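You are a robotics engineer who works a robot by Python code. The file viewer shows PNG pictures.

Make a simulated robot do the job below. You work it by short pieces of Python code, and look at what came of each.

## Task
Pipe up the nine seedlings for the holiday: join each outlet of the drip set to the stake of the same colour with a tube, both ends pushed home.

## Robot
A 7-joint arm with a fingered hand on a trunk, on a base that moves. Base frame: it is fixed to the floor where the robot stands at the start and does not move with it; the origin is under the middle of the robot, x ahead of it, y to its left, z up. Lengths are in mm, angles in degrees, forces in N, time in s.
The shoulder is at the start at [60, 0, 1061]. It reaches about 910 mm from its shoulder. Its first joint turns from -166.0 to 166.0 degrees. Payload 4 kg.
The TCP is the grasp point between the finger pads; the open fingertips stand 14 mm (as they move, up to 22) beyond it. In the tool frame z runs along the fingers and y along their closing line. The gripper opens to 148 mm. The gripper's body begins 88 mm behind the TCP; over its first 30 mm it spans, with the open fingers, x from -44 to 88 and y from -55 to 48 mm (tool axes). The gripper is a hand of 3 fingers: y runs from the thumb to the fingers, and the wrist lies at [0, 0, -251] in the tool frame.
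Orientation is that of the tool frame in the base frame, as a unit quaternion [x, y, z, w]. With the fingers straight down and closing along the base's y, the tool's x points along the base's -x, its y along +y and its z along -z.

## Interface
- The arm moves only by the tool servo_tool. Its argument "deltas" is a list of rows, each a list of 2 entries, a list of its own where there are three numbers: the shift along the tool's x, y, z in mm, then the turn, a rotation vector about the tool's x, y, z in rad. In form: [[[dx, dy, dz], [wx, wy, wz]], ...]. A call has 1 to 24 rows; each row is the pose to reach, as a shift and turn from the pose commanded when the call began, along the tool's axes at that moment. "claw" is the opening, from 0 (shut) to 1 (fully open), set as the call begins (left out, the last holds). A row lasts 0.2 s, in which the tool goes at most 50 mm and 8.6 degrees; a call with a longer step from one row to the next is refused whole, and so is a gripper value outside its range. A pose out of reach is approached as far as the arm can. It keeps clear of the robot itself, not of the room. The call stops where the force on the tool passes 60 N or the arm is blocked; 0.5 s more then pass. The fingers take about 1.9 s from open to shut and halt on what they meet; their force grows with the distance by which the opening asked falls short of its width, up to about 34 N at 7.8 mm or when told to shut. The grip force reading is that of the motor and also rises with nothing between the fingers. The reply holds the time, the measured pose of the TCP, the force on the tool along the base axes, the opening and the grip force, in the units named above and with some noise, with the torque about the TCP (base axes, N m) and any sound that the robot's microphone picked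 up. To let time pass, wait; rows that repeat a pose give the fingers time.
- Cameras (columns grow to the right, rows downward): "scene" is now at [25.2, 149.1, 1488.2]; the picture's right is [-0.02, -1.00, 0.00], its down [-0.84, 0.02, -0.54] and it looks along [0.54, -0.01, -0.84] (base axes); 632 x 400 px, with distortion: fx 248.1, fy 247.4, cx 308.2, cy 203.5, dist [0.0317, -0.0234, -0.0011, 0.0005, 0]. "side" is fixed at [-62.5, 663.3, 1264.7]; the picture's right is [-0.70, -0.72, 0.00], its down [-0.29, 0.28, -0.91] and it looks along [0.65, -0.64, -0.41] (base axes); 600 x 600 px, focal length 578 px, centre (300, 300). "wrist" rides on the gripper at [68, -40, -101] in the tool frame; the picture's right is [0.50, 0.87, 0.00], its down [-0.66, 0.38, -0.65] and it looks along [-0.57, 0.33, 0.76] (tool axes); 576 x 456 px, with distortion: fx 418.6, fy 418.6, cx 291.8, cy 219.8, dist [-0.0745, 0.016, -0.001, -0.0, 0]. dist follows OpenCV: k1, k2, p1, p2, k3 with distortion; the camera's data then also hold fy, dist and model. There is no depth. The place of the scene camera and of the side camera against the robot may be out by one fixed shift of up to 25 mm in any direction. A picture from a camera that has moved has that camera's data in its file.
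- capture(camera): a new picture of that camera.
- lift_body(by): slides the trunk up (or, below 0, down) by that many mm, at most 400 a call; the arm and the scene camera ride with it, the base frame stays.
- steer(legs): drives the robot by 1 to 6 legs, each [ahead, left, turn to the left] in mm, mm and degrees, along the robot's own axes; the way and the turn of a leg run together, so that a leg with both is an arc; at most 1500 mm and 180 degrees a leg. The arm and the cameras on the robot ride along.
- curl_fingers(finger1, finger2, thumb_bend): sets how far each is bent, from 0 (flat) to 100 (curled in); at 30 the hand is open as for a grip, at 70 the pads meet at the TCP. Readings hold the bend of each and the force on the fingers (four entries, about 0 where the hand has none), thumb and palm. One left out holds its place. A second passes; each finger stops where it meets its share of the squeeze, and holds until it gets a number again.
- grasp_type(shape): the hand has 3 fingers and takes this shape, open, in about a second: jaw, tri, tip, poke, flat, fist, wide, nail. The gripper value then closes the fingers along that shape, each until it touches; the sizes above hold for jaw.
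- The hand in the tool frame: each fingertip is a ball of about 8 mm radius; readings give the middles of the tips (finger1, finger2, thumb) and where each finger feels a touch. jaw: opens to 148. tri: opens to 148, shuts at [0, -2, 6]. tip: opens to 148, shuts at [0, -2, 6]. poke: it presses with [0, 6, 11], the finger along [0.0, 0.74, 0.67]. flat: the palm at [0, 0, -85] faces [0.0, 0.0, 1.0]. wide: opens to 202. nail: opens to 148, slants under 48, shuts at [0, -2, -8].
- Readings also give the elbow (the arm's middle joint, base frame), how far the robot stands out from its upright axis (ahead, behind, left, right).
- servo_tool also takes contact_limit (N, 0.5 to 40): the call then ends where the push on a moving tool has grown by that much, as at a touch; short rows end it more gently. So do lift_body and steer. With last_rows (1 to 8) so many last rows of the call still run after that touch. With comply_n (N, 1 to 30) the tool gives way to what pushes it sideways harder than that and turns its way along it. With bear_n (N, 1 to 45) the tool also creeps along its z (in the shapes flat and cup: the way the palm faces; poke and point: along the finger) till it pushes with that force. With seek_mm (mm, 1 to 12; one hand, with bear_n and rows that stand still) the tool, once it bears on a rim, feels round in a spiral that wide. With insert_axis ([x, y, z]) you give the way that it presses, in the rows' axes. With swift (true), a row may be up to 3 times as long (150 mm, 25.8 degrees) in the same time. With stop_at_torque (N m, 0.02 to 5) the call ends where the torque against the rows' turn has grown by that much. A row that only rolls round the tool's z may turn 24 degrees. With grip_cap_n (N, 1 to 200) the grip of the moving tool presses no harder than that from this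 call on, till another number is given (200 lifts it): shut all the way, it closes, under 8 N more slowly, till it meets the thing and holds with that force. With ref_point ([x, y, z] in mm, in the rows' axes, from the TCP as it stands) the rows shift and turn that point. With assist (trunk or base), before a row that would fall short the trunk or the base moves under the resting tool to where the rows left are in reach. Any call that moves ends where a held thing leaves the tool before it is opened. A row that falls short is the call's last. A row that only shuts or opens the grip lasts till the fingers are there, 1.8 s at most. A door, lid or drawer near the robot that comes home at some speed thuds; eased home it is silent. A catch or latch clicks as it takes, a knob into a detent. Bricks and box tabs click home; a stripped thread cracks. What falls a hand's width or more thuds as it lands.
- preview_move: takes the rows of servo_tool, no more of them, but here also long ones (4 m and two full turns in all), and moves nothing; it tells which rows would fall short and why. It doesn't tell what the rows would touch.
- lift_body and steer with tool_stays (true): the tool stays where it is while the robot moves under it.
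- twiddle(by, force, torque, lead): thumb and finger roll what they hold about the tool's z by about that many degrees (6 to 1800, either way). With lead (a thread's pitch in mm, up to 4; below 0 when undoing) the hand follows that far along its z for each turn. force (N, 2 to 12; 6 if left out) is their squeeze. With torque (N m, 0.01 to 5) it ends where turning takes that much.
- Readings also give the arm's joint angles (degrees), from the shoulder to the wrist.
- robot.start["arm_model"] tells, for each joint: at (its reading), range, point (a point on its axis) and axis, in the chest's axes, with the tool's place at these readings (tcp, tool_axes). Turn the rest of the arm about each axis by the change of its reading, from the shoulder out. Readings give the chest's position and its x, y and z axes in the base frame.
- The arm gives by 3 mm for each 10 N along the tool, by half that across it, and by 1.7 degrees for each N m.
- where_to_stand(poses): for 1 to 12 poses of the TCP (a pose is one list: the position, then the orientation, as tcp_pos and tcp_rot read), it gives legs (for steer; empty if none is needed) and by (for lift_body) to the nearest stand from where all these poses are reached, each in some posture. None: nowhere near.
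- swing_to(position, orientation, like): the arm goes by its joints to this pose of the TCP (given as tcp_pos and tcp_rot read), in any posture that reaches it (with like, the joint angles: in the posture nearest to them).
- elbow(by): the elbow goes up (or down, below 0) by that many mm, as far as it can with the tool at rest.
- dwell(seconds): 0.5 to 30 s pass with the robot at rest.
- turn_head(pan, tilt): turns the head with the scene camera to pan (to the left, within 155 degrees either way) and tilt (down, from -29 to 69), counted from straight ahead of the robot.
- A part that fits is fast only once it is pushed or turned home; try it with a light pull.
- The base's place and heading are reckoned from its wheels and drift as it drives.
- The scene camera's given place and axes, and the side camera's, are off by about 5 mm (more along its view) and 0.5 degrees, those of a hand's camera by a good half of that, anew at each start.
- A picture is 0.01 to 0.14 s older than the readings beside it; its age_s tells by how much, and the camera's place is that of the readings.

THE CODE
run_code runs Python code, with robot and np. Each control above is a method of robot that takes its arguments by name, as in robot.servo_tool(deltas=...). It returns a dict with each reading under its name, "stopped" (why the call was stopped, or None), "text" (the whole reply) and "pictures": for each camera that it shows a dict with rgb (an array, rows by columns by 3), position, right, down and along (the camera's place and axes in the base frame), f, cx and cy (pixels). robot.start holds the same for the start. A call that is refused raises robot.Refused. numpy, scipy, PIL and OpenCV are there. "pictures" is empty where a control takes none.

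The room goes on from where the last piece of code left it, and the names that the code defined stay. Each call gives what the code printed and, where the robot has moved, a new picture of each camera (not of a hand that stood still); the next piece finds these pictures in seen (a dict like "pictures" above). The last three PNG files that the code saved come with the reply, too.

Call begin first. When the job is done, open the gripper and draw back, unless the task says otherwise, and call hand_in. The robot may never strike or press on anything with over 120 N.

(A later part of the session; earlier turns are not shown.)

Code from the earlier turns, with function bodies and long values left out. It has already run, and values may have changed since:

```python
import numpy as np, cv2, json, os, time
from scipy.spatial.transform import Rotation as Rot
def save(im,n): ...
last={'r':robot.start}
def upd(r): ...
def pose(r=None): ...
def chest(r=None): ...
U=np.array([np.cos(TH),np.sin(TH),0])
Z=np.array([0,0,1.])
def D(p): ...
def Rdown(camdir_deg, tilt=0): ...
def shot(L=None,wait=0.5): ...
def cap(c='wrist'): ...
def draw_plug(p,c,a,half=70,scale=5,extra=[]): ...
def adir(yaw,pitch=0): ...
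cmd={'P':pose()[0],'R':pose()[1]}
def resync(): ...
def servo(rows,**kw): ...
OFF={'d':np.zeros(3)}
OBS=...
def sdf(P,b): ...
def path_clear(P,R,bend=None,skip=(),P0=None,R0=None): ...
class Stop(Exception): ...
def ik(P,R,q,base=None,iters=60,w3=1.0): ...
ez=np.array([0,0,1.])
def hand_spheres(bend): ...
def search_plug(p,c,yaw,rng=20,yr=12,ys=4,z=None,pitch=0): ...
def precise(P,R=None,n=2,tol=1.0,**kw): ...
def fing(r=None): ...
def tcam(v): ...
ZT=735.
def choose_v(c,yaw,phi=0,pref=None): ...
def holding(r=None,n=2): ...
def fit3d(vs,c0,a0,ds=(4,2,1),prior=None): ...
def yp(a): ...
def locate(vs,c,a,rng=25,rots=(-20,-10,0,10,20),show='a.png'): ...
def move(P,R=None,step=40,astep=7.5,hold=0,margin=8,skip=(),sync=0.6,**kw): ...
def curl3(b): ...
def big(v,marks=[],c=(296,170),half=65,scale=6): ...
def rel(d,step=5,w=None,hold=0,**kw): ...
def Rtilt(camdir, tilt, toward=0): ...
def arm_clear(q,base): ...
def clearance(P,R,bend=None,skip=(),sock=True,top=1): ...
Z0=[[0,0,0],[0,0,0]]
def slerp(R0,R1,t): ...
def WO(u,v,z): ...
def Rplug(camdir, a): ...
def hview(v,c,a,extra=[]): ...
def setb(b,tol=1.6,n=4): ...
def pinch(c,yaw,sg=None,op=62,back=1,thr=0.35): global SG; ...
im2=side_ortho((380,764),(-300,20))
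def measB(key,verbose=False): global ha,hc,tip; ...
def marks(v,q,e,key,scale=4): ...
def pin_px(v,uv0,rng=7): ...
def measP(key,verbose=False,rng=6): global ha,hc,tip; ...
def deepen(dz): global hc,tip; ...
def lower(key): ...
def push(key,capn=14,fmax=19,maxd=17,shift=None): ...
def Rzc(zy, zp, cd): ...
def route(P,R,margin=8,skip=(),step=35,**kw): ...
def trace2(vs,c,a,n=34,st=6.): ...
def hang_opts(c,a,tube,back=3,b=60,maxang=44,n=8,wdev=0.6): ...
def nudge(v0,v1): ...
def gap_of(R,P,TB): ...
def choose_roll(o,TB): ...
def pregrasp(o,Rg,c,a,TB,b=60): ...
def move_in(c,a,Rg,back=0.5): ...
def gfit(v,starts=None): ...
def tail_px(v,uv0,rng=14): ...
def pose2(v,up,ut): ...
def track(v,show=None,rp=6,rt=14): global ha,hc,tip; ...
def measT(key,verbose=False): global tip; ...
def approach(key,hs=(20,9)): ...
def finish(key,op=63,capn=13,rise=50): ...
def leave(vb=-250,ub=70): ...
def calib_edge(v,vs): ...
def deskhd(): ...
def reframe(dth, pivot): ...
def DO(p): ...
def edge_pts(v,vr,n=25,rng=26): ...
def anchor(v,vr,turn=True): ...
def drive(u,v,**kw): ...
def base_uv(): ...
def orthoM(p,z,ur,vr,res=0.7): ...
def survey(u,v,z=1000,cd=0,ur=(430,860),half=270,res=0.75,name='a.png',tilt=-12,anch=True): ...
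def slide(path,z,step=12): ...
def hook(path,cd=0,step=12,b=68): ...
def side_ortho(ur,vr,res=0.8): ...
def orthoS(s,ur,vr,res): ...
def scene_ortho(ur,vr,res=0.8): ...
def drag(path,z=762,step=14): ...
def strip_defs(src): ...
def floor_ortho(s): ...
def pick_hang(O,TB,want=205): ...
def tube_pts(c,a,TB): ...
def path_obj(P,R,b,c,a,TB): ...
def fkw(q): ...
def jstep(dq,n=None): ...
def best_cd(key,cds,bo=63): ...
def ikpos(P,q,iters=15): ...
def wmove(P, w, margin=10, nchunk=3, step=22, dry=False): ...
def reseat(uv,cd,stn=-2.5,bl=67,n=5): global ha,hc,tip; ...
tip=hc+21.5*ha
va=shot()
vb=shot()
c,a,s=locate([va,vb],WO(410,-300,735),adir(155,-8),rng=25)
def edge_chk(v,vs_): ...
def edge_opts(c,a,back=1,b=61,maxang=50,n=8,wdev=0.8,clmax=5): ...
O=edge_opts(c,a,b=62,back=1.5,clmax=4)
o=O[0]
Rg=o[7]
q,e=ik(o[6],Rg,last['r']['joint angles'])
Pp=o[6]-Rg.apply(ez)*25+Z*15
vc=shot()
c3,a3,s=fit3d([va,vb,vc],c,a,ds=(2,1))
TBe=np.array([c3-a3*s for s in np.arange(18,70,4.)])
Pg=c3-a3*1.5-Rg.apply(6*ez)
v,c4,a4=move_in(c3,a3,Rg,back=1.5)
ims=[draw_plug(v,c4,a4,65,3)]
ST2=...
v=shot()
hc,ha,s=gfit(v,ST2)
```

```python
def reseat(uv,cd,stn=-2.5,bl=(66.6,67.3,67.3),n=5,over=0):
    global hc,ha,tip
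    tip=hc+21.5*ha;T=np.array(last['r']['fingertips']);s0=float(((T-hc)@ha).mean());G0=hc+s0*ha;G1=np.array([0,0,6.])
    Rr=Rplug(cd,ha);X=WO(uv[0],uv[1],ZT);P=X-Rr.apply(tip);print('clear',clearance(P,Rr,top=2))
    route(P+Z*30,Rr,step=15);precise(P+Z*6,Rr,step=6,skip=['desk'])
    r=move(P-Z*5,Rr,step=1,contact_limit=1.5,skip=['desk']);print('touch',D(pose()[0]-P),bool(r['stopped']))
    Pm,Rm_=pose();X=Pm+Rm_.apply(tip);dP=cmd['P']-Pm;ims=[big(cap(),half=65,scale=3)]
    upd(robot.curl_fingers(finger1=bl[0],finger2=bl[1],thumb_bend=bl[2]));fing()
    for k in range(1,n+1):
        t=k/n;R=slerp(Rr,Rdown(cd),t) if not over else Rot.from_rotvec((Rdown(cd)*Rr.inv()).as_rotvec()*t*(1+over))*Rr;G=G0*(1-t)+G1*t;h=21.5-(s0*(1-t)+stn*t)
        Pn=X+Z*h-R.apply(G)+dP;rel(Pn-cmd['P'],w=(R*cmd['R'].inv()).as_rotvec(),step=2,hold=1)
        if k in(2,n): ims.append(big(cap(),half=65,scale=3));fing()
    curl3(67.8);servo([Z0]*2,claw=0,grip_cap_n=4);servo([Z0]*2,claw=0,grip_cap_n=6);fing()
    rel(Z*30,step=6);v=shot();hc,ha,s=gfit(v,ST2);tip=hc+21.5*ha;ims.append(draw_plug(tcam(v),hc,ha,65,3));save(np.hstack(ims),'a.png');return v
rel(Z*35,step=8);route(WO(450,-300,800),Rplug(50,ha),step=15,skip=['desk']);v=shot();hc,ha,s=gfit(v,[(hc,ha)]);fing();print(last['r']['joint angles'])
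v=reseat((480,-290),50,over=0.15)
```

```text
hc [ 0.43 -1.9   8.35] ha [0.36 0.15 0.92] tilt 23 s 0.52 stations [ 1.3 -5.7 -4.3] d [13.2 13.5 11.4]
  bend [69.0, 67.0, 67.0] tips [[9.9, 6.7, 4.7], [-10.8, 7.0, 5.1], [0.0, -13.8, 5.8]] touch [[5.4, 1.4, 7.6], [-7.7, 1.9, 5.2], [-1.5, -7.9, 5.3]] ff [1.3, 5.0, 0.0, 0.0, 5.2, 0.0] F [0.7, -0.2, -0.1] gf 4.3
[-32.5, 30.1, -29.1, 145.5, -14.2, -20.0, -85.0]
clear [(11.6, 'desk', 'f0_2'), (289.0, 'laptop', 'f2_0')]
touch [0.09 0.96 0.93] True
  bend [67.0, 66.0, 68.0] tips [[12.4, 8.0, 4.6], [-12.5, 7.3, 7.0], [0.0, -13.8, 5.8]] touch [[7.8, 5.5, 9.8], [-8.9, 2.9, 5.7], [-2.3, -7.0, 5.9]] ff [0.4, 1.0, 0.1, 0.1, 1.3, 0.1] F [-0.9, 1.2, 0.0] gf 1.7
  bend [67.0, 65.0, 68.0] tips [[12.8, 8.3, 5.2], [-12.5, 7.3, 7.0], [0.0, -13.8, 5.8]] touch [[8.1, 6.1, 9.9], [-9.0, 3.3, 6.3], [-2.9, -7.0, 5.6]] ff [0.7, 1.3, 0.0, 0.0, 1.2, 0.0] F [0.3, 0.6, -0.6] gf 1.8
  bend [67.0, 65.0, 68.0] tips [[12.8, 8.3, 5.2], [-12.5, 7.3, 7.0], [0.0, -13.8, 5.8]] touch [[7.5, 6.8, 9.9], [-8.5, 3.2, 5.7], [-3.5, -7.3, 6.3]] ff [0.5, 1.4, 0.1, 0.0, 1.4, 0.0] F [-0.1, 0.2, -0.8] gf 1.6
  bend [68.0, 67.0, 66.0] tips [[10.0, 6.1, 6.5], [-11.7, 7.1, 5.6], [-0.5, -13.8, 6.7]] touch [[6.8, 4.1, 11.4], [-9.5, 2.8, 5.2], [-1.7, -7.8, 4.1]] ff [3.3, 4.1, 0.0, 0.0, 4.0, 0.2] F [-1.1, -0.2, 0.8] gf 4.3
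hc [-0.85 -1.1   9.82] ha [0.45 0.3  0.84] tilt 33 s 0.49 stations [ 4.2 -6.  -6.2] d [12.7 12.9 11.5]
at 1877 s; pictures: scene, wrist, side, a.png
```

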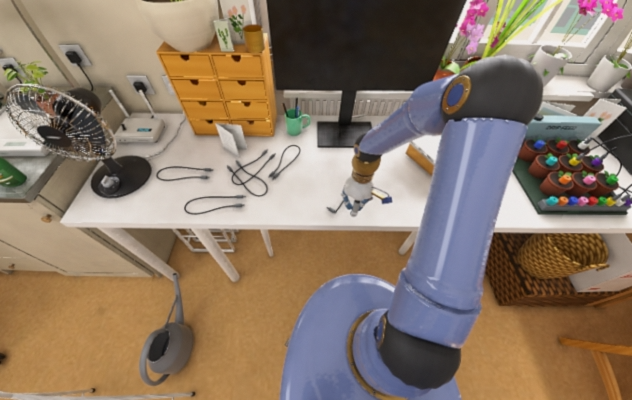

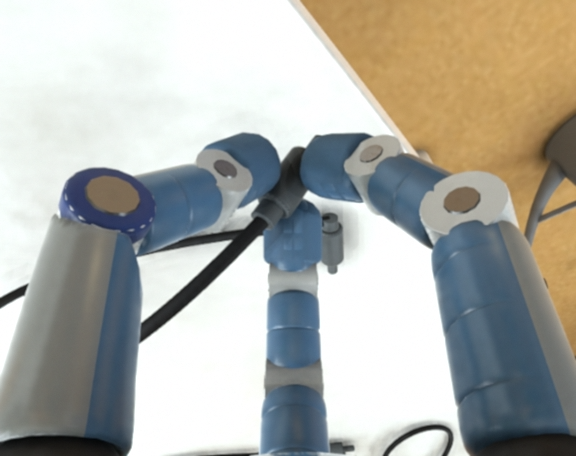

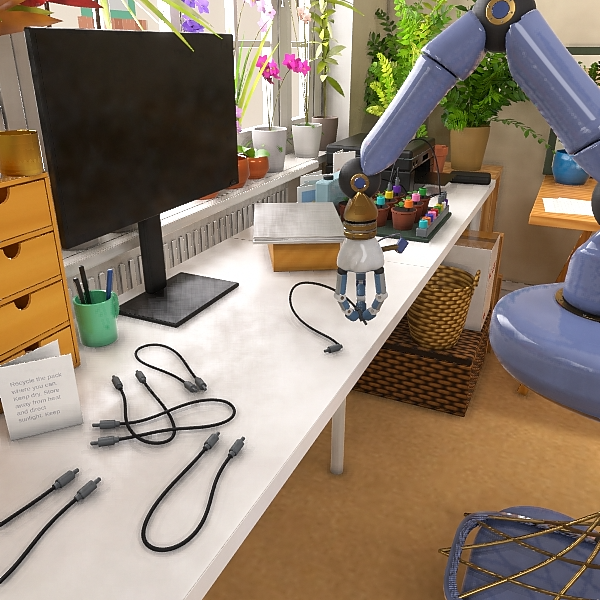

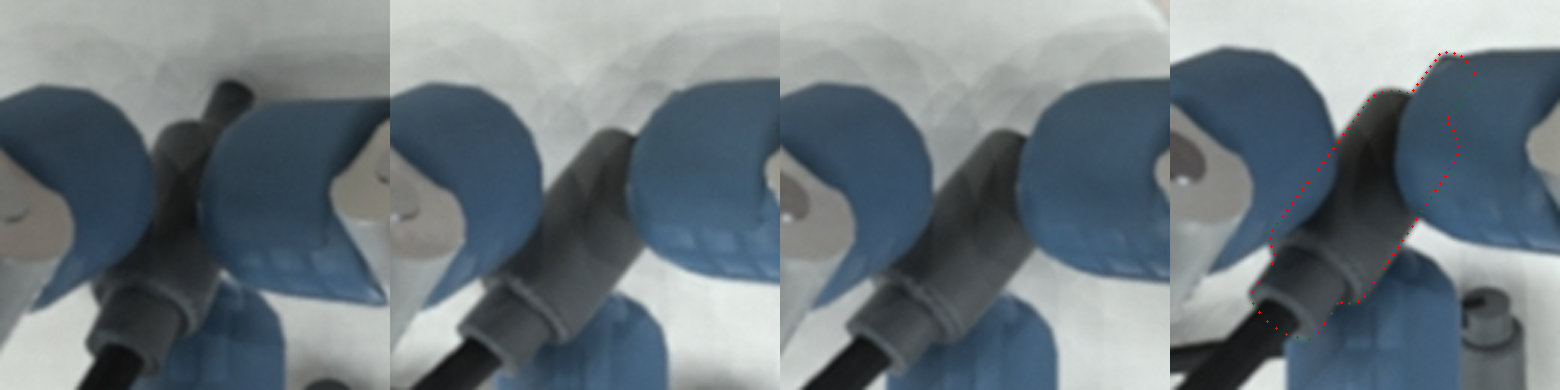

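```python
def pivot(uv,cd,n=6,over=0.2,Fp=4.0,capn=4):
    global hc,ha,tip
    tip=hc+21.5*ha;T=np.array(last['r']['fingertips']);s0=float(((T-hc)@ha).mean());G=hc+s0*ha
    Rr=Rplug(cd,ha);X=WO(uv[0],uv[1],ZT);P=X-Rr.apply(tip);print('clear',clearance(P,Rr,top=2))
    route(P+Z*25,Rr,step=15,skip=['desk']);precise(P+Z*5,Rr,step=6,skip=['desk'])
    r=move(P-Z*5,Rr,step=1,contact_limit=2,skip=['desk']);print('touch',D(pose()[0]-P),bool(r['stopped']))
    r=rel(-Z*1.2,claw=0,grip_cap_n=capn,hold=2);F=r['mean force'][2];ims=[big(cap(),half=65,scale=3)]
    w=(Rdown(cd)*Rr.inv()).as_rotvec()*(1+over)/n
    for k in range(n):
        t=cmd['R'].apply(G);dz=float(np.clip(0.3*(Fp-F),-1,1))
        r=rel(-Z*dz-(Rot.from_rotvec(w).apply(t)-t),w=w,hold=2);F=r['mean force'][2];print(k,D(r['mean force']).round(1),r['finger forces'],r['bend'],r['stopped'] or '')
        if k in(n//2-1,n-1): ims.append(big(cap(),half=65,scale=3))
        if not holding(): break
    servo([Z0]*2,claw=0,grip_cap_n=6);rel(Z*30,step=6);fing();v=shot();hc,ha,s=gfit(v,ST2);tip=hc+21.5*ha;ims.append(draw_plug(tcam(v),hc,ha,65,3));save(np.hstack(ims),'a.png');return v
v=pivot((530,-290),50);print(last['r']['joint angles'])
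```

```text
clear [(9.4, 'desk', 'f0_2'), (273.8, 'laptop', 'f2_0')]
touch [-0.94  0.55  0.35] True
0 [-0.3  0.7 -0.4] [1.1, 1.6, 0.1, 0.1, 1.8, 0.0] [69.0, 69.0, 67.0] 
1 [ 0.1  0.3 -0.2] [1.3, 1.2, 0.1, 0.1, 1.7, 0.0] [70.0, 69.0, 67.0] 
  bend [70.0, 69.0, 67.0] tips [[7.8, 4.3, 5.2], [-8.9, 6.3, 5.5], [0.4, -11.8, 4.6]] touch [[3.3, 1.3, 6.3], [-7.4, 3.3, 5.2], [-0.4, -8.2, 4.9]] ff [2.2, 1.9, 0.1, 0.0, 2.3, 0.0] F [0.2, 0.3, -0.3] gf 3.7
hc [-1.22 -1.49  9.35] ha [ 0.04 -0.02  1.  ] tilt 2 s 0.37 stations [-3.9 -4.3 -4.5] d [10.8 10.8 10.6]
[-10.2, 33.1, -5.4, 124.5, -46.4, 5.3, -57.8]
at 1891 s; pictures: scene, wrist, side, a.png
```

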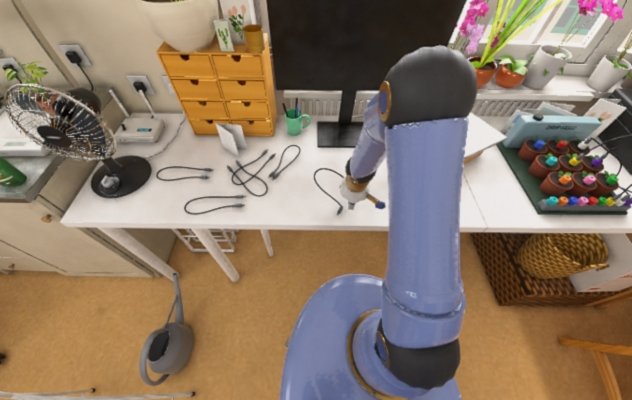

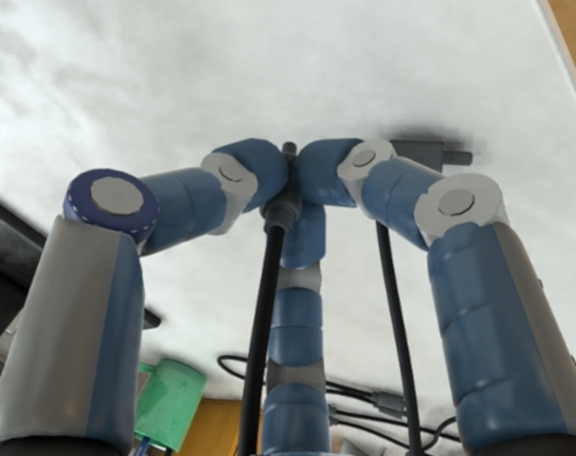

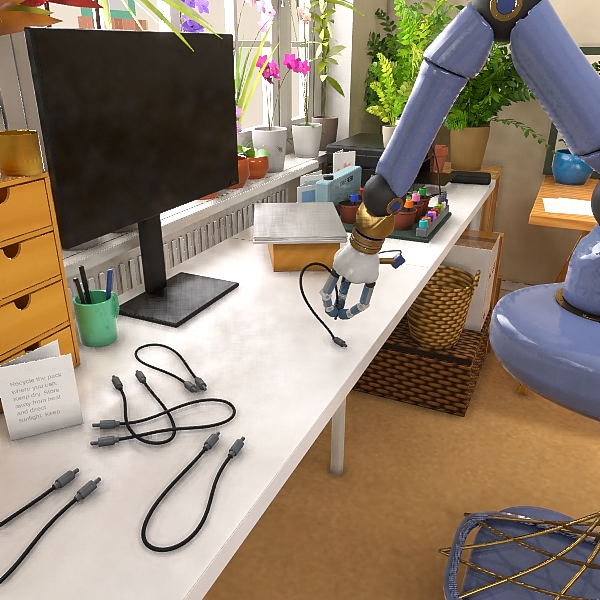

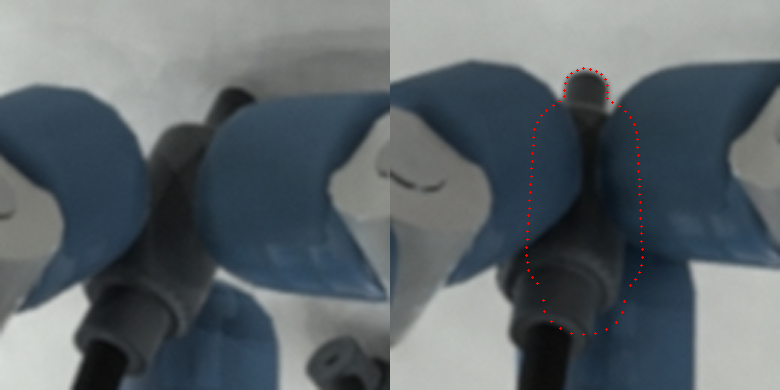

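```python
v=shot();fing()
S3=[(np.array([x,y,z]),np.array(aa,float)) for x,y,z in((-1,-1.5,0),(-1,-1.5,-4),(-2,-2,3)) for aa in ((0.05,0,1),(0.2,0.05,0.97))]
hc,ha,s=gfit(v,S3);im1=hview(v,hc,ha);track(v);save(np.hstack([im1,hview(v,hc,ha)]),'a.png')
```

```text
bend [70.0, 69.0, 67.0] tips [[7.8, 4.3, 5.2], [-8.9, 6.3, 5.5], [0.4, -11.8, 4.6]] touch [[3.1, 0.3, 5.6], [-7.3, 2.7, 4.0], [-0.9, -8.4, 4.7]] ff [2.3, 2.6, 0.0, 0.0, 2.3, 0.0] F [-0.5, -0.2, 0.5] gf 4.2
hc [-2.35 -2.76  6.22] ha [0.17 0.01 0.98] tilt 10 s 0.43 stations [ 0.8 -1.8 -1.2] d [12.4 11.1  9.5]
track 0.69 0.53 hc [-2.73 -2.88  6.92] ha [0.15 0.02 0.99] d [12.9 10.9  9.5] st [-0.  -2.2 -2. ]
at 1895 s; pictures: scene, wrist, side, a.png
```

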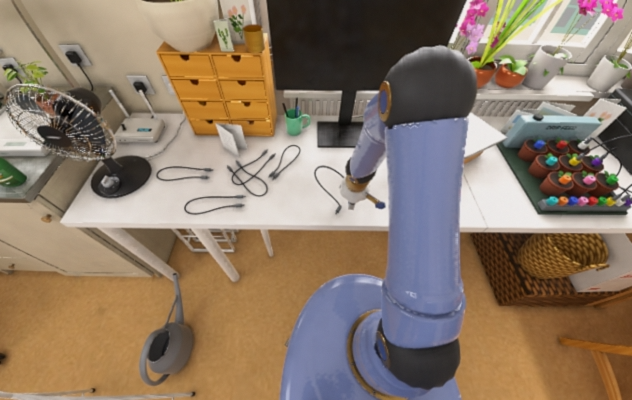

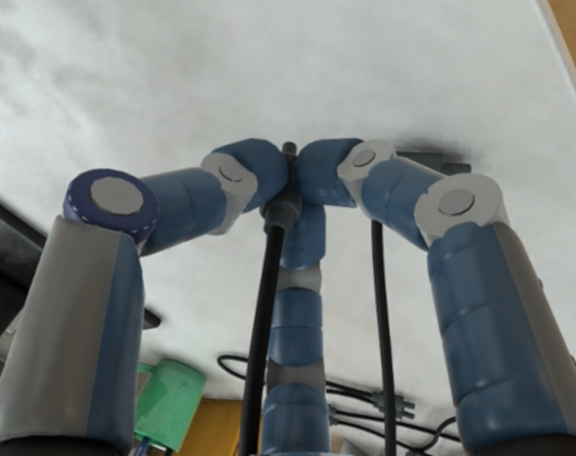

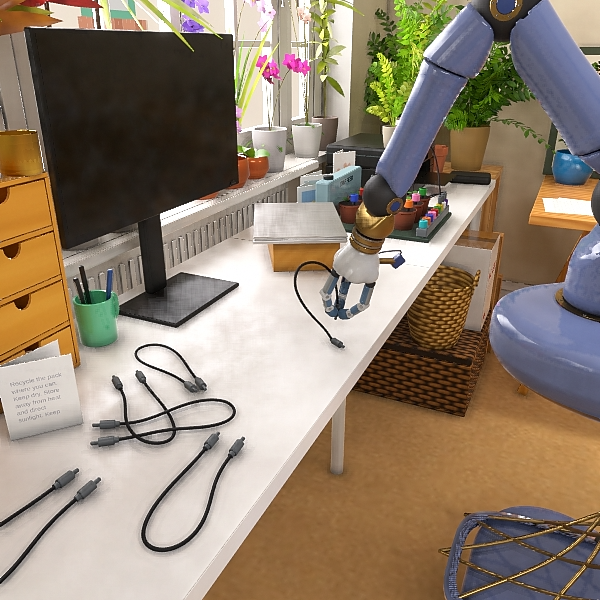

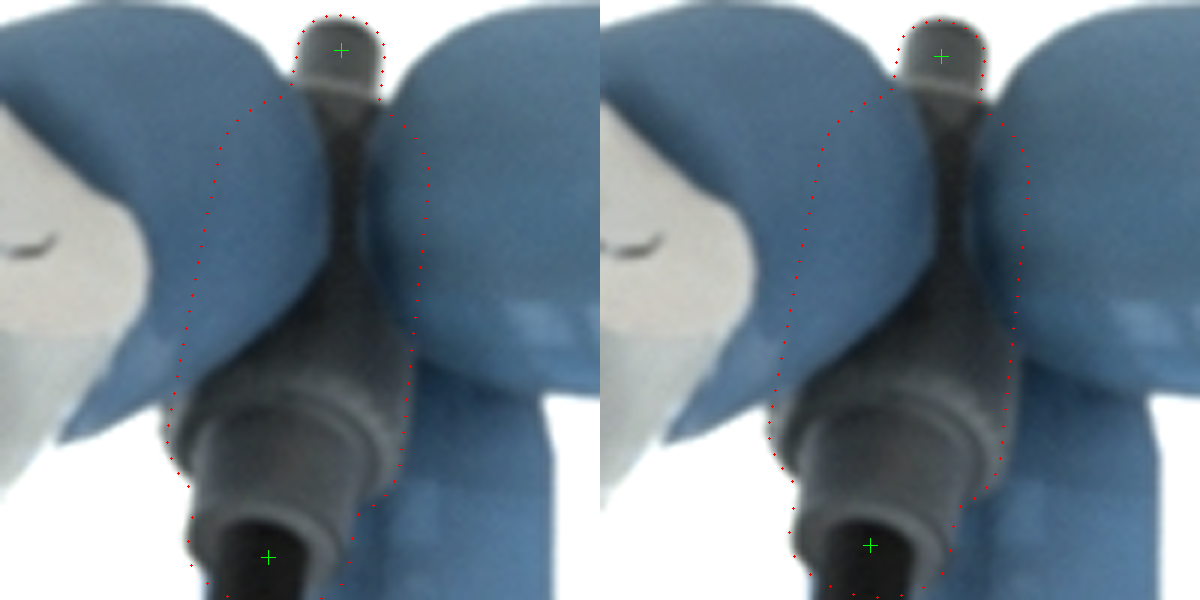

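```python
tip=hc+21.5*ha;Rr=Rplug(50,ha);P=WO(560,-300,ZT)-Rr.apply(tip)
route(P+Z*25,Rr,step=15,skip=['desk']);precise(P+Z*5,Rr,step=6,skip=['desk'])
r=move(P-Z*6,Rr,step=1,contact_limit=1.5,skip=['desk']);print('touch',D(pose()[0]-P),bool(r['stopped']));fing();ims=[big(cap(),half=65,scale=3)]
servo([Z0]*2,claw=0,grip_cap_n=9);fing();ims.append(big(cap(),half=65,scale=3))
if holding():
    servo([Z0]*2,claw=0,grip_cap_n=13);fing();ims.append(big(cap(),half=65,scale=3))
    for k in range(4):
        if not holding(): break
        r=rel(-Z*1.0,hold=2);print(D(r['mean force']).round(1),r['finger forces'],r['bend'])
    ims.append(big(cap(),half=65,scale=3))
save(np.hstack(ims),'a.png')
```

```text
touch [-0.73 -1.11 -0.39] True
  bend [70.0, 69.0, 67.0] tips [[7.9, 4.0, 3.8], [-7.8, 5.4, 5.4], [0.3, -10.9, 5.0]] touch [[2.4, -0.2, 5.9], [-6.4, 3.0, 4.6], [-1.3, -8.4, 3.7]] ff [3.0, 3.0, 0.1, 0.0, 3.1, 0.0] F [0.1, -0.4, 1.4] gf 4.7
  bend [70.0, 69.0, 68.0] tips [[7.6, 4.3, 4.0], [-7.8, 5.4, 5.4], [0.3, -10.9, 5.0]] touch [[2.7, 1.5, 5.8], [-6.9, 3.4, 5.2], [-1.2, -8.2, 4.7]] ff [4.1, 4.8, 0.0, 0.0, 5.3, 0.0] F [-0.5, -0.5, 1.3] gf 6.1
  bend [71.0, 70.0, 67.0] tips [[7.6, 4.3, 4.0], [-7.8, 5.4, 5.4], [0.0, -10.2, 4.4]] touch [[2.1, 0.3, 5.6], [-6.3, 2.9, 5.5], [-1.0, -7.4, 5.3]] ff [6.2, 6.6, 0.0, 0.0, 6.5, 0.0] F [-1.4, 0.7, 0.9] gf 9.4
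[ 0.3 -0.3  2.2] [8.3, 9.8, 0.0, 0.1, 9.8, 0.0] [71.0, 70.0, 68.0]
[-0.2  0.   3.4] [7.2, 10.3, 0.0, 0.0, 10.2, 0.1] [71.0, 70.0, 68.0]
[0.1 1.1 5.5] [7.9, 11.7, 0.0, 0.1, 10.6, 0.0] [71.0, 70.0, 68.0]
[0.5 1.4 5.5] [8.1, 12.5, 0.0, 0.0, 11.4, 0.1] [71.0, 70.0, 68.0]
at 1908 s; pictures: scene, wrist, side, a.png
```

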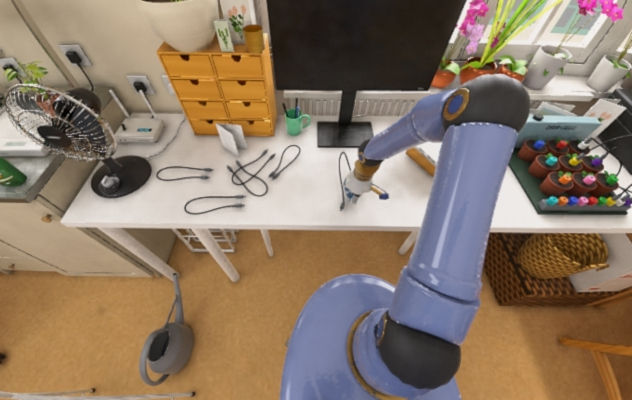

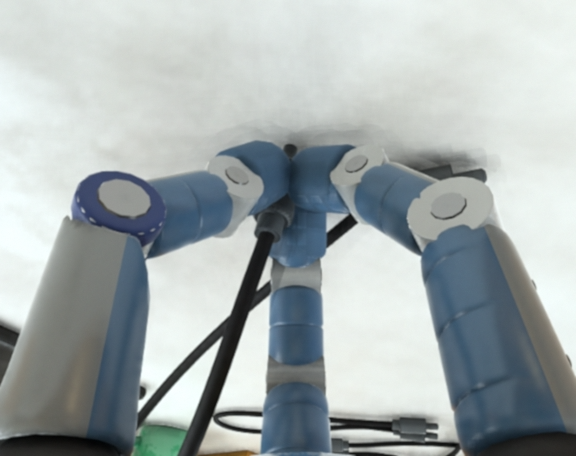

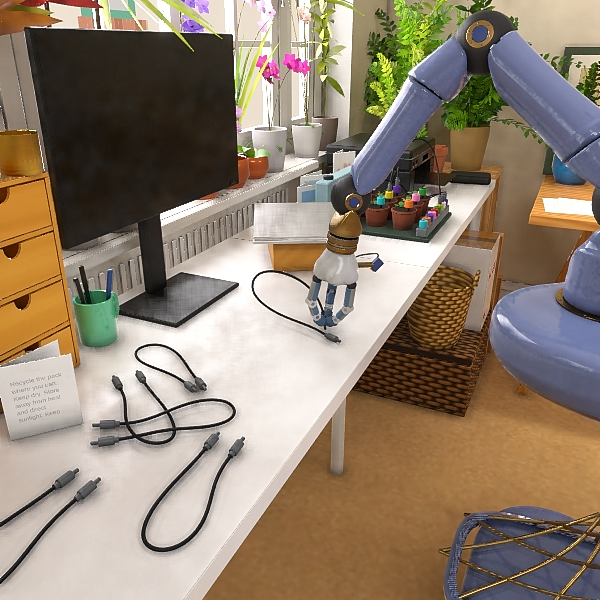

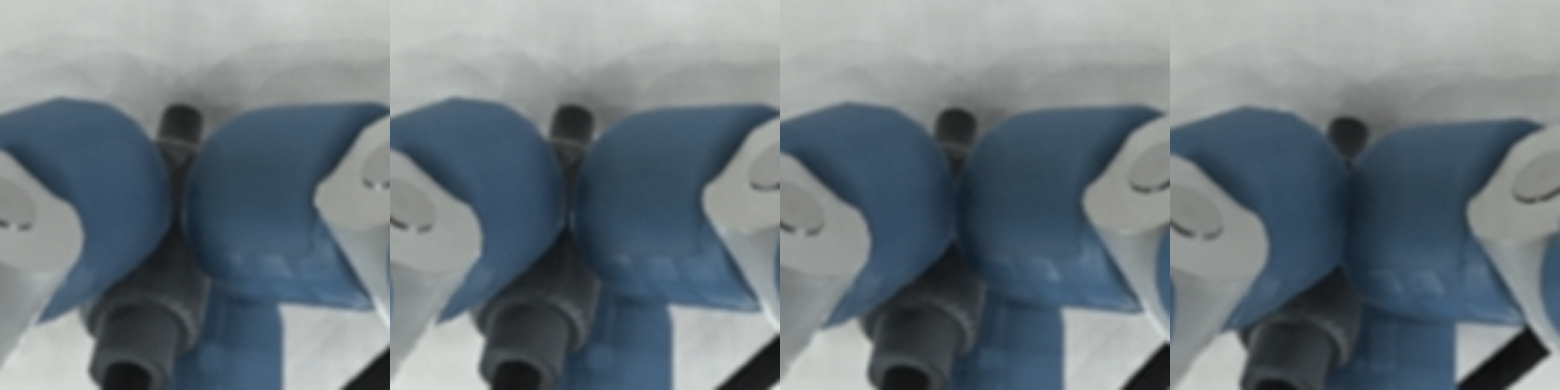

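```python
servo([Z0]*2,claw=0,grip_cap_n=6);rel(Z*18,step=4);fing()
print(DO(pose()[0]))
save(np.hstack([side_ortho((400,780),(-480,-120),0.6),scene_ortho((400,780),(-480,-120),0.6)]),'b.png')
```

```text
bend [71.0, 69.0, 67.0] tips [[7.1, 5.2, 4.6], [-9.0, 5.5, 4.6], [-0.6, -10.8, 5.4]] touch [[0.7, 0.9, 5.8], [-8.4, 3.2, 5.4], [-2.1, -8.6, 4.9]] ff [0.6, 2.9, 0.0, 0.0, 2.9, 0.1] F [0.1, -0.5, -0.1] gf 3.3
[ 553.65 -298.79  778.2 ]
at 1912 s; pictures: scene, wrist, side, b.png
```

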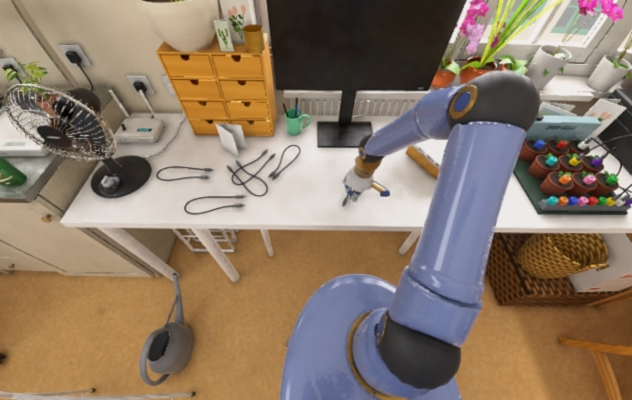

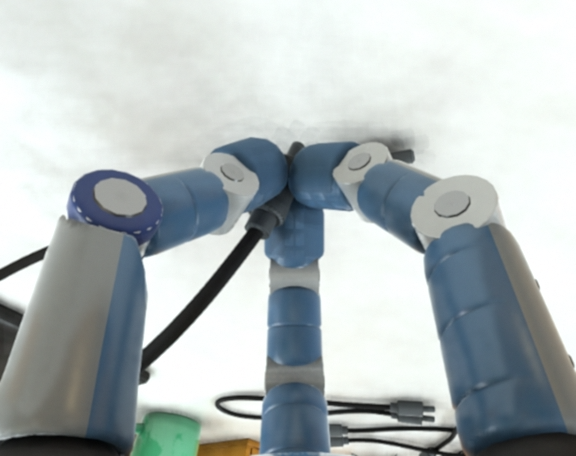

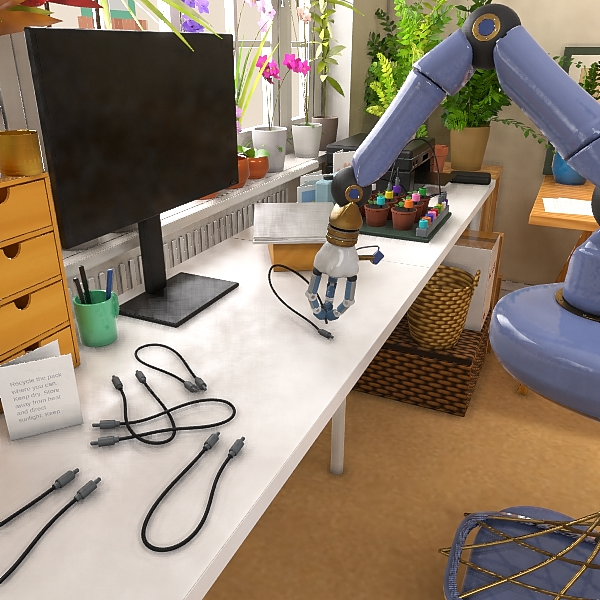

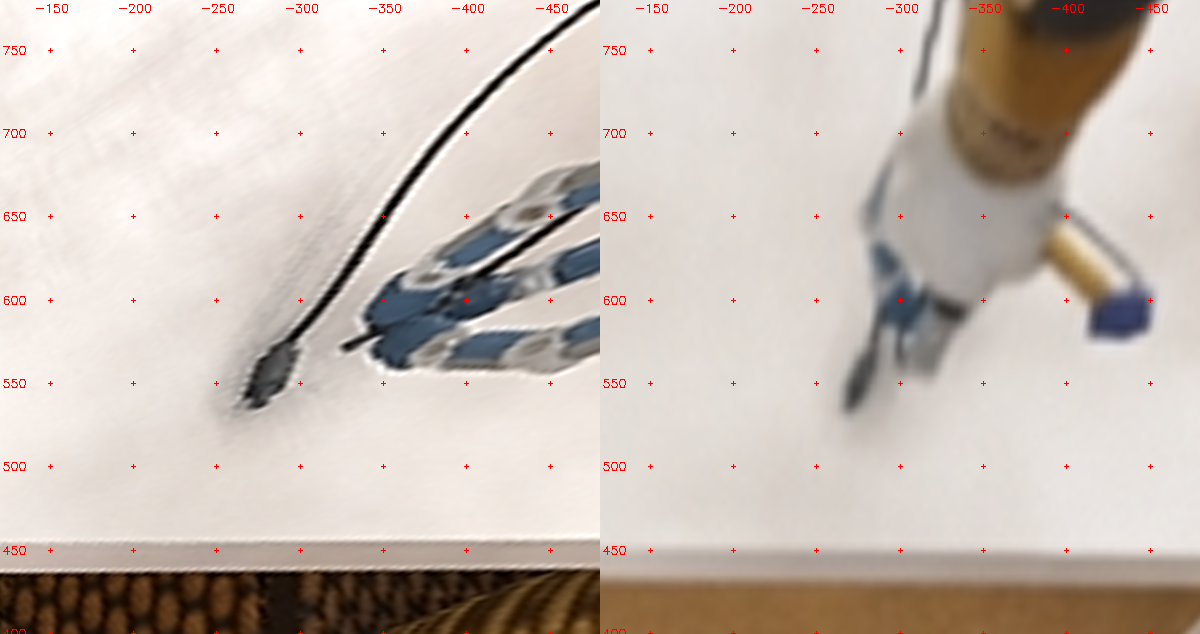

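```python
Rl=Rtilt(70,30,190)
move(WO(560,-390,768),Rl,step=15,astep=4,skip=['desk']);fing();print(last['r']['joint angles'],clearance(*pose()))
save(np.hstack([side_ortho((400,800),(-520,-160),0.6),scene_ortho((400,800),(-520,-160),0.6)]),'b.png')
```

```text
bend [71.0, 69.0, 67.0] tips [[6.9, 4.3, 4.6], [-8.4, 6.1, 5.5], [-0.6, -10.8, 5.4]] touch [[0.7, 1.1, 7.9], [-6.9, 2.4, 4.9], [-1.7, -9.0, 7.0]] ff [1.1, 3.9, 0.0, 0.0, 3.9, 0.0] F [-0.1, 0.3, -0.6] gf 4.2
[18.5, 72.2, 28.5, 54.6, -32.6, 90.0, -121.4] (18.4, 'desk', 'f2_2')
at 1920 s; pictures: scene, wrist, side, b.png
```

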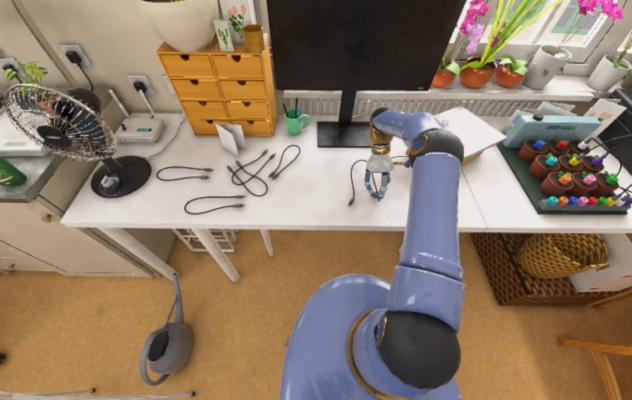

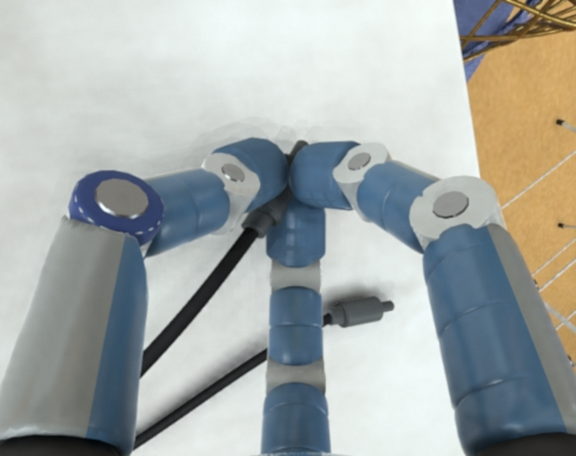

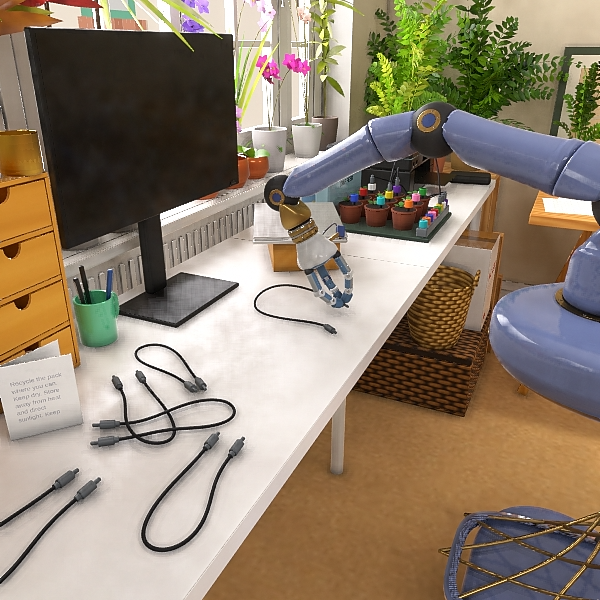

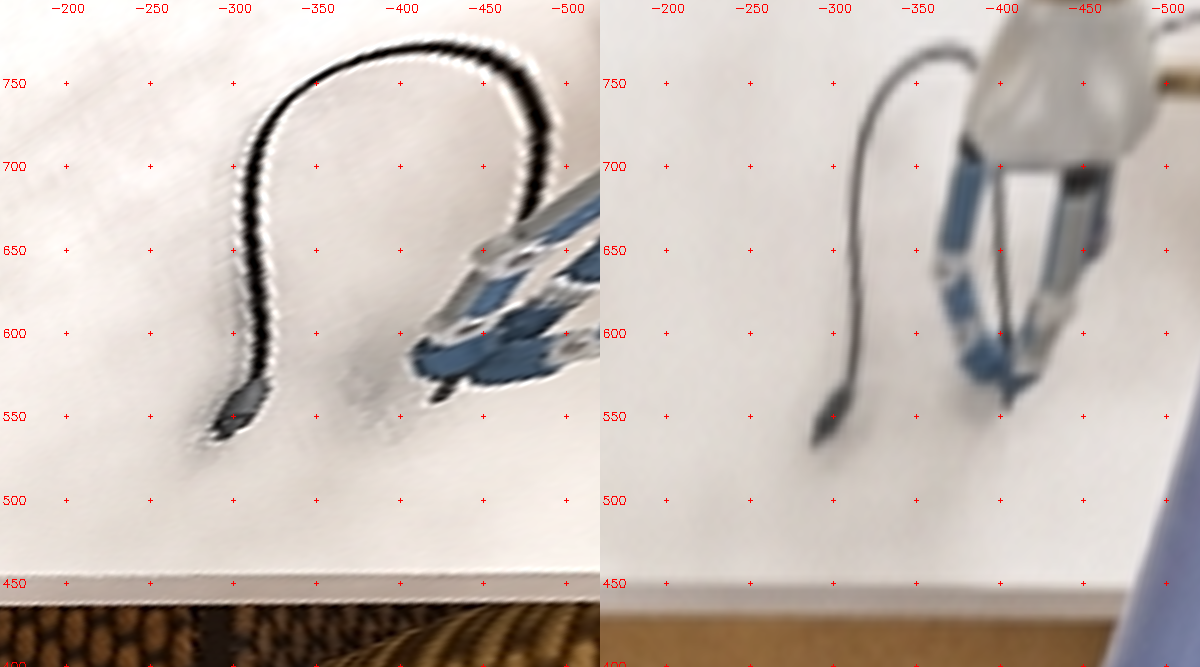

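```python
move(cmd['P']-Z*12,step=3,skip=['desk'],contact_limit=1.5);curl3(64);curl3(58);rel(Z*60,step=12)
move(WO(520,-320,880),Rdown(0));upd(robot.elbow(by=150));resync();setb([40]*3)
v=survey(490,-320,z=920,ur=(430,780),half=180,res=0.6);print(last['r']['joint angles'])
```

```text
edge du 0.5 dth -0.06 inl 14 14
[20.6, 29.6, 24.4, 99.6, -12.4, 65.6, -51.4]
at 1937 s; pictures: scene, wrist, side, a.png
```

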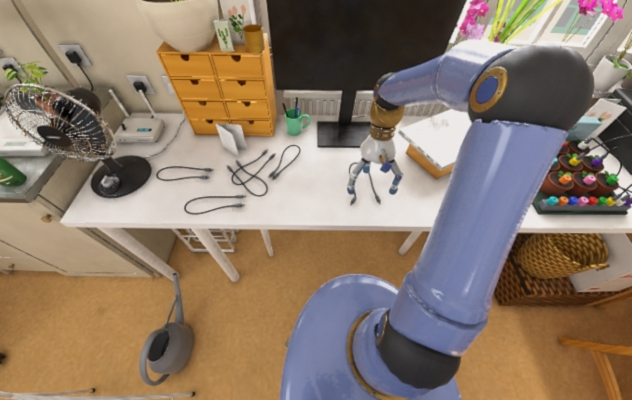

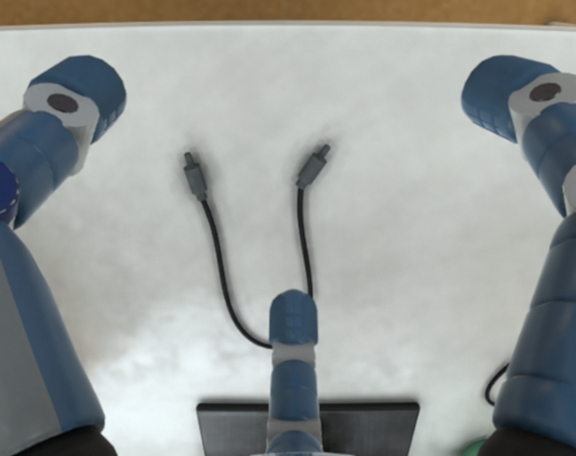

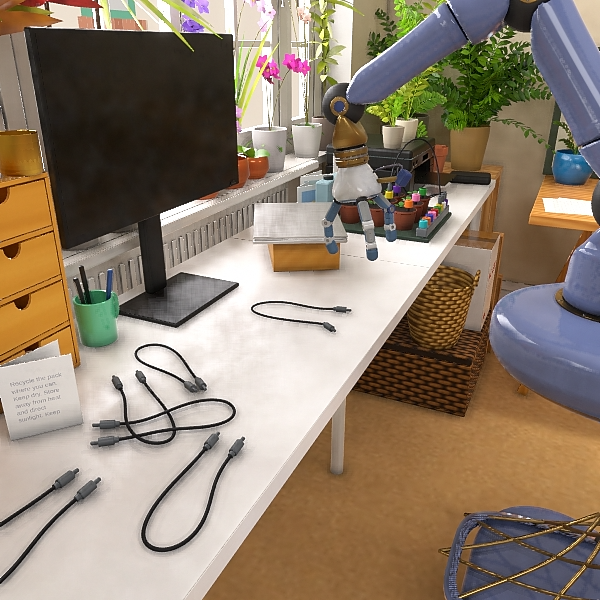

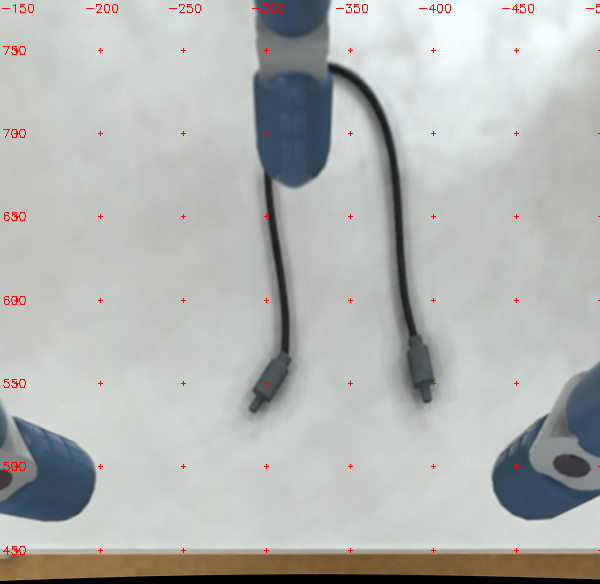

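```python
hook([(712,-338),(700,-270),(665,-200),(630,-150)],b=70)
setb([40]*3);v=survey(490,-270,z=930,ur=(430,780),half=200,res=0.6)
```

```text
setb off [70, 70, 70] [64.0, 64.0, 70.0]
touch z 750.9
edge du -0.6 dth -0.01 inl 14 14
at 1964 s; pictures: scene, wrist, side, a.png
```

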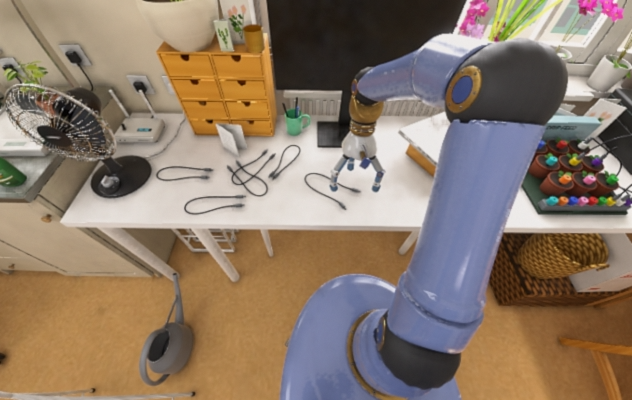

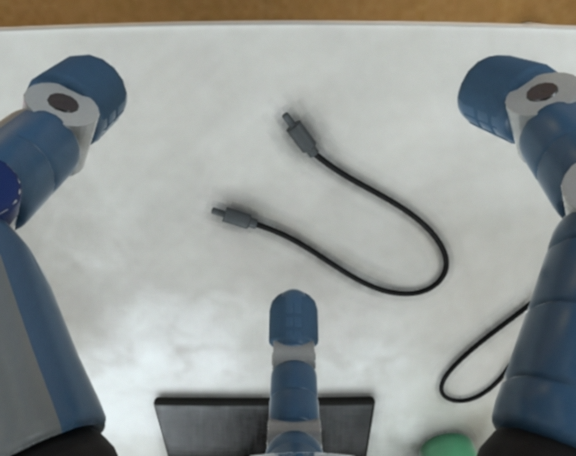

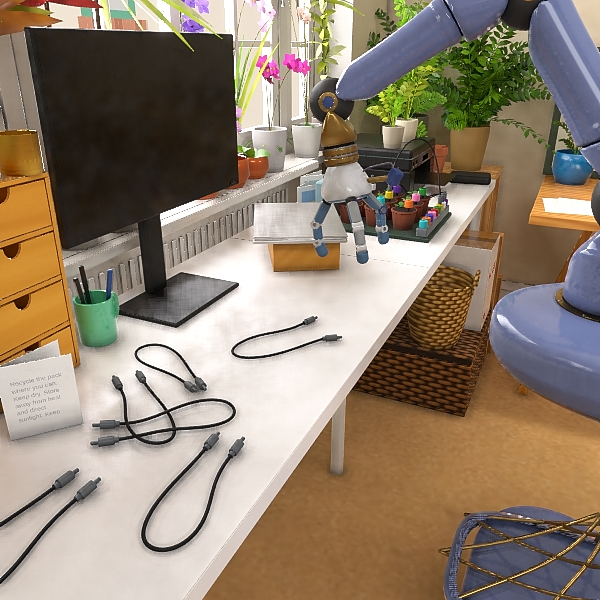

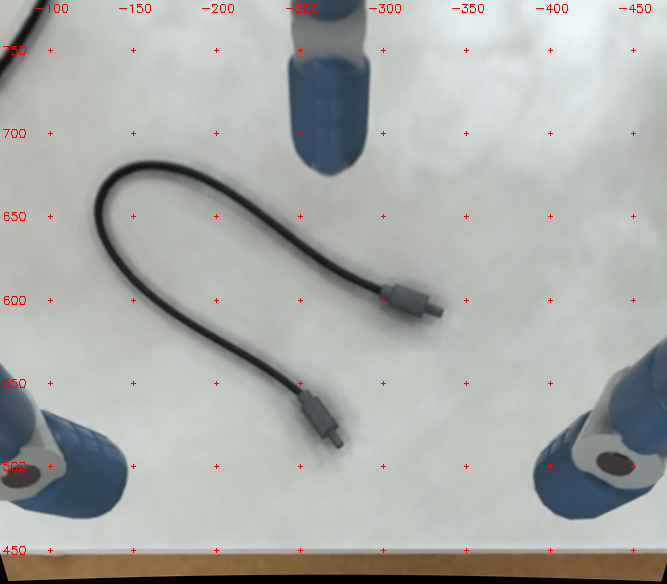

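```python
fB=search_plug(v,WO(530,-262,741),213,rng=6);print(DO(fB[0]),fB[1:])
for c_,y_ in ((fB[0],fB[1]),(WO(419,-165,741),120)):
    for x in choose_v(c_,y_):
        if x[0]==2: print(x)
c,yaw,R=pinch(fB[0],fB[1],sg=1,op=62)
def tailpath(L): return [(u+17.5*np.cos(np.radians(y)),v_+17.5*np.sin(np.radians(y)),y) for u,v_,y in L]
drag(tailpath([(540,-250,150)]),z=757,step=18);im1=cap()['rgb']
drag(tailpath([(480,-215,130),(430,-180,120)]),z=757,step=18);im2=cap()['rgb']
fing();print(last['r']['joint angles']);save(np.hstack([im1,im2]),'a.png')
save(np.hstack([side_ortho((380,700),(-400,-80),0.6),scene_ortho((380,700),(-400,-80),0.6)]),'b.png')
```

```text
[ 528.65 -261.68  741.  ] (np.float64(216.1566763929342), np.float64(0.0), np.float64(0.6635835766792297))
(2, 1, 27, -24, (259.3, 'monbase', 'f1_0'), array([ -1.,  44.,   5., 106.,  -7.,  29., -25.]), np.float64(0.0))
(2, -1, 156, 156, (225.4, 'monbase', 'cam'), array([  32.,   61.,   52.,  103.,  -63.,   51., -165.]), np.float64(0.0))
(2, 1, 120, -120, (328.4, 'card', 'cam'), array([-28.,  37.,  -6., 124.,  11.,  19.,  73.]), np.float64(0.0))
(2, -1, 61, 60, (367.8, 'card', 'f1_0'), array([ -9.,  38.,  14., 123., -25.,  21., -77.]), np.float64(0.0))
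plug [ 561.53 -247.99  741.  ] [216.08   0.     0.5 ] shift [ 2.39 -0.32  0.  ]
touch dz -0.4
  bend [69.0, 65.0, 100.0] tips [[10.6, 4.0, 5.1], [-16.0, 8.4, 4.9], [-0.1, 28.3, -38.8]] touch [[2.4, 5.0, 6.4], [-9.3, 6.7, 7.2], None] ff [1.7, 1.8, 0.0, 0.0, 0.0, 0.0] F [0.9, -0.2, -0.7] gf 2.0
Traceback (most recent call last):
  File "code263", line 8, in <module>
    drag(tailpath([(480,-215,130),(430,-180,120)]),z=757,step=18);im2=cap()['rgb']
    ~~~~^^^^^^^^^^^^^^^^^^^^^^^^^^^^^^^^^^^^^^^^^^^^^^^^^^^^^^^^^
  File "code191", line 8, in drag
    if not holding(): raise Stop('lost')
                      ^^^^^^^^^^^^^^^^^^
Stop: lost
at 1991 s; pictures: scene, wrist, side, a.png
```

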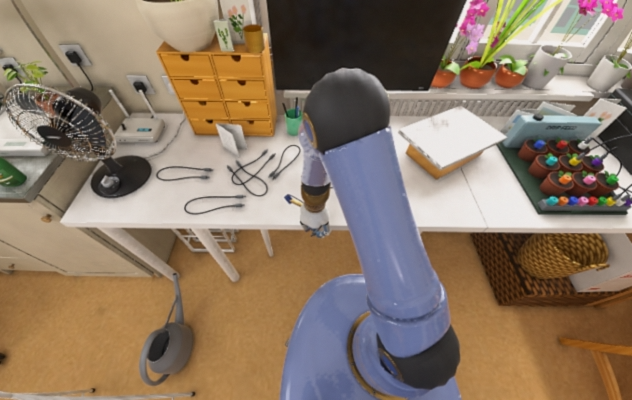

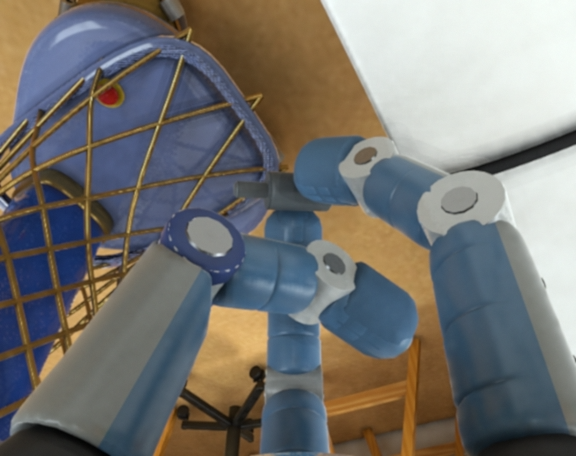

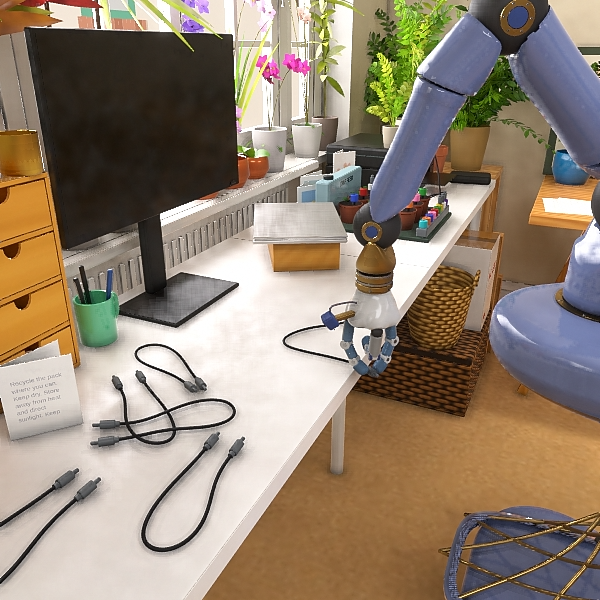

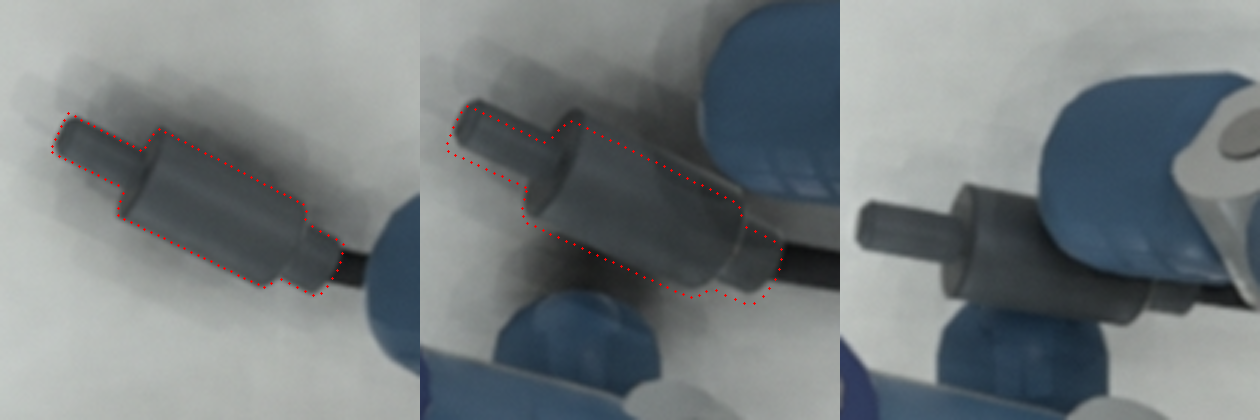

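```python
fing();print(DO(pose()[0]))
save(np.hstack([side_ortho((380,700),(-400,-80),0.6),scene_ortho((380,700),(-400,-80),0.6)]),'b.png')
```

```text
bend [70.0, 65.0, 100.0] tips [[9.3, 4.2, 4.3], [-15.2, 9.8, 6.2], [-0.1, 28.4, -38.6]] touch [[3.3, 6.6, 7.0], [-8.1, 6.2, 8.6], None] ff [1.5, 1.3, 0.1, 0.0, 0.0, 0.0] F [0.2, -0.4, -0.1] gf 0.9
[ 417.74 -160.    756.4 ]
at 1996 s; pictures: b.png
```

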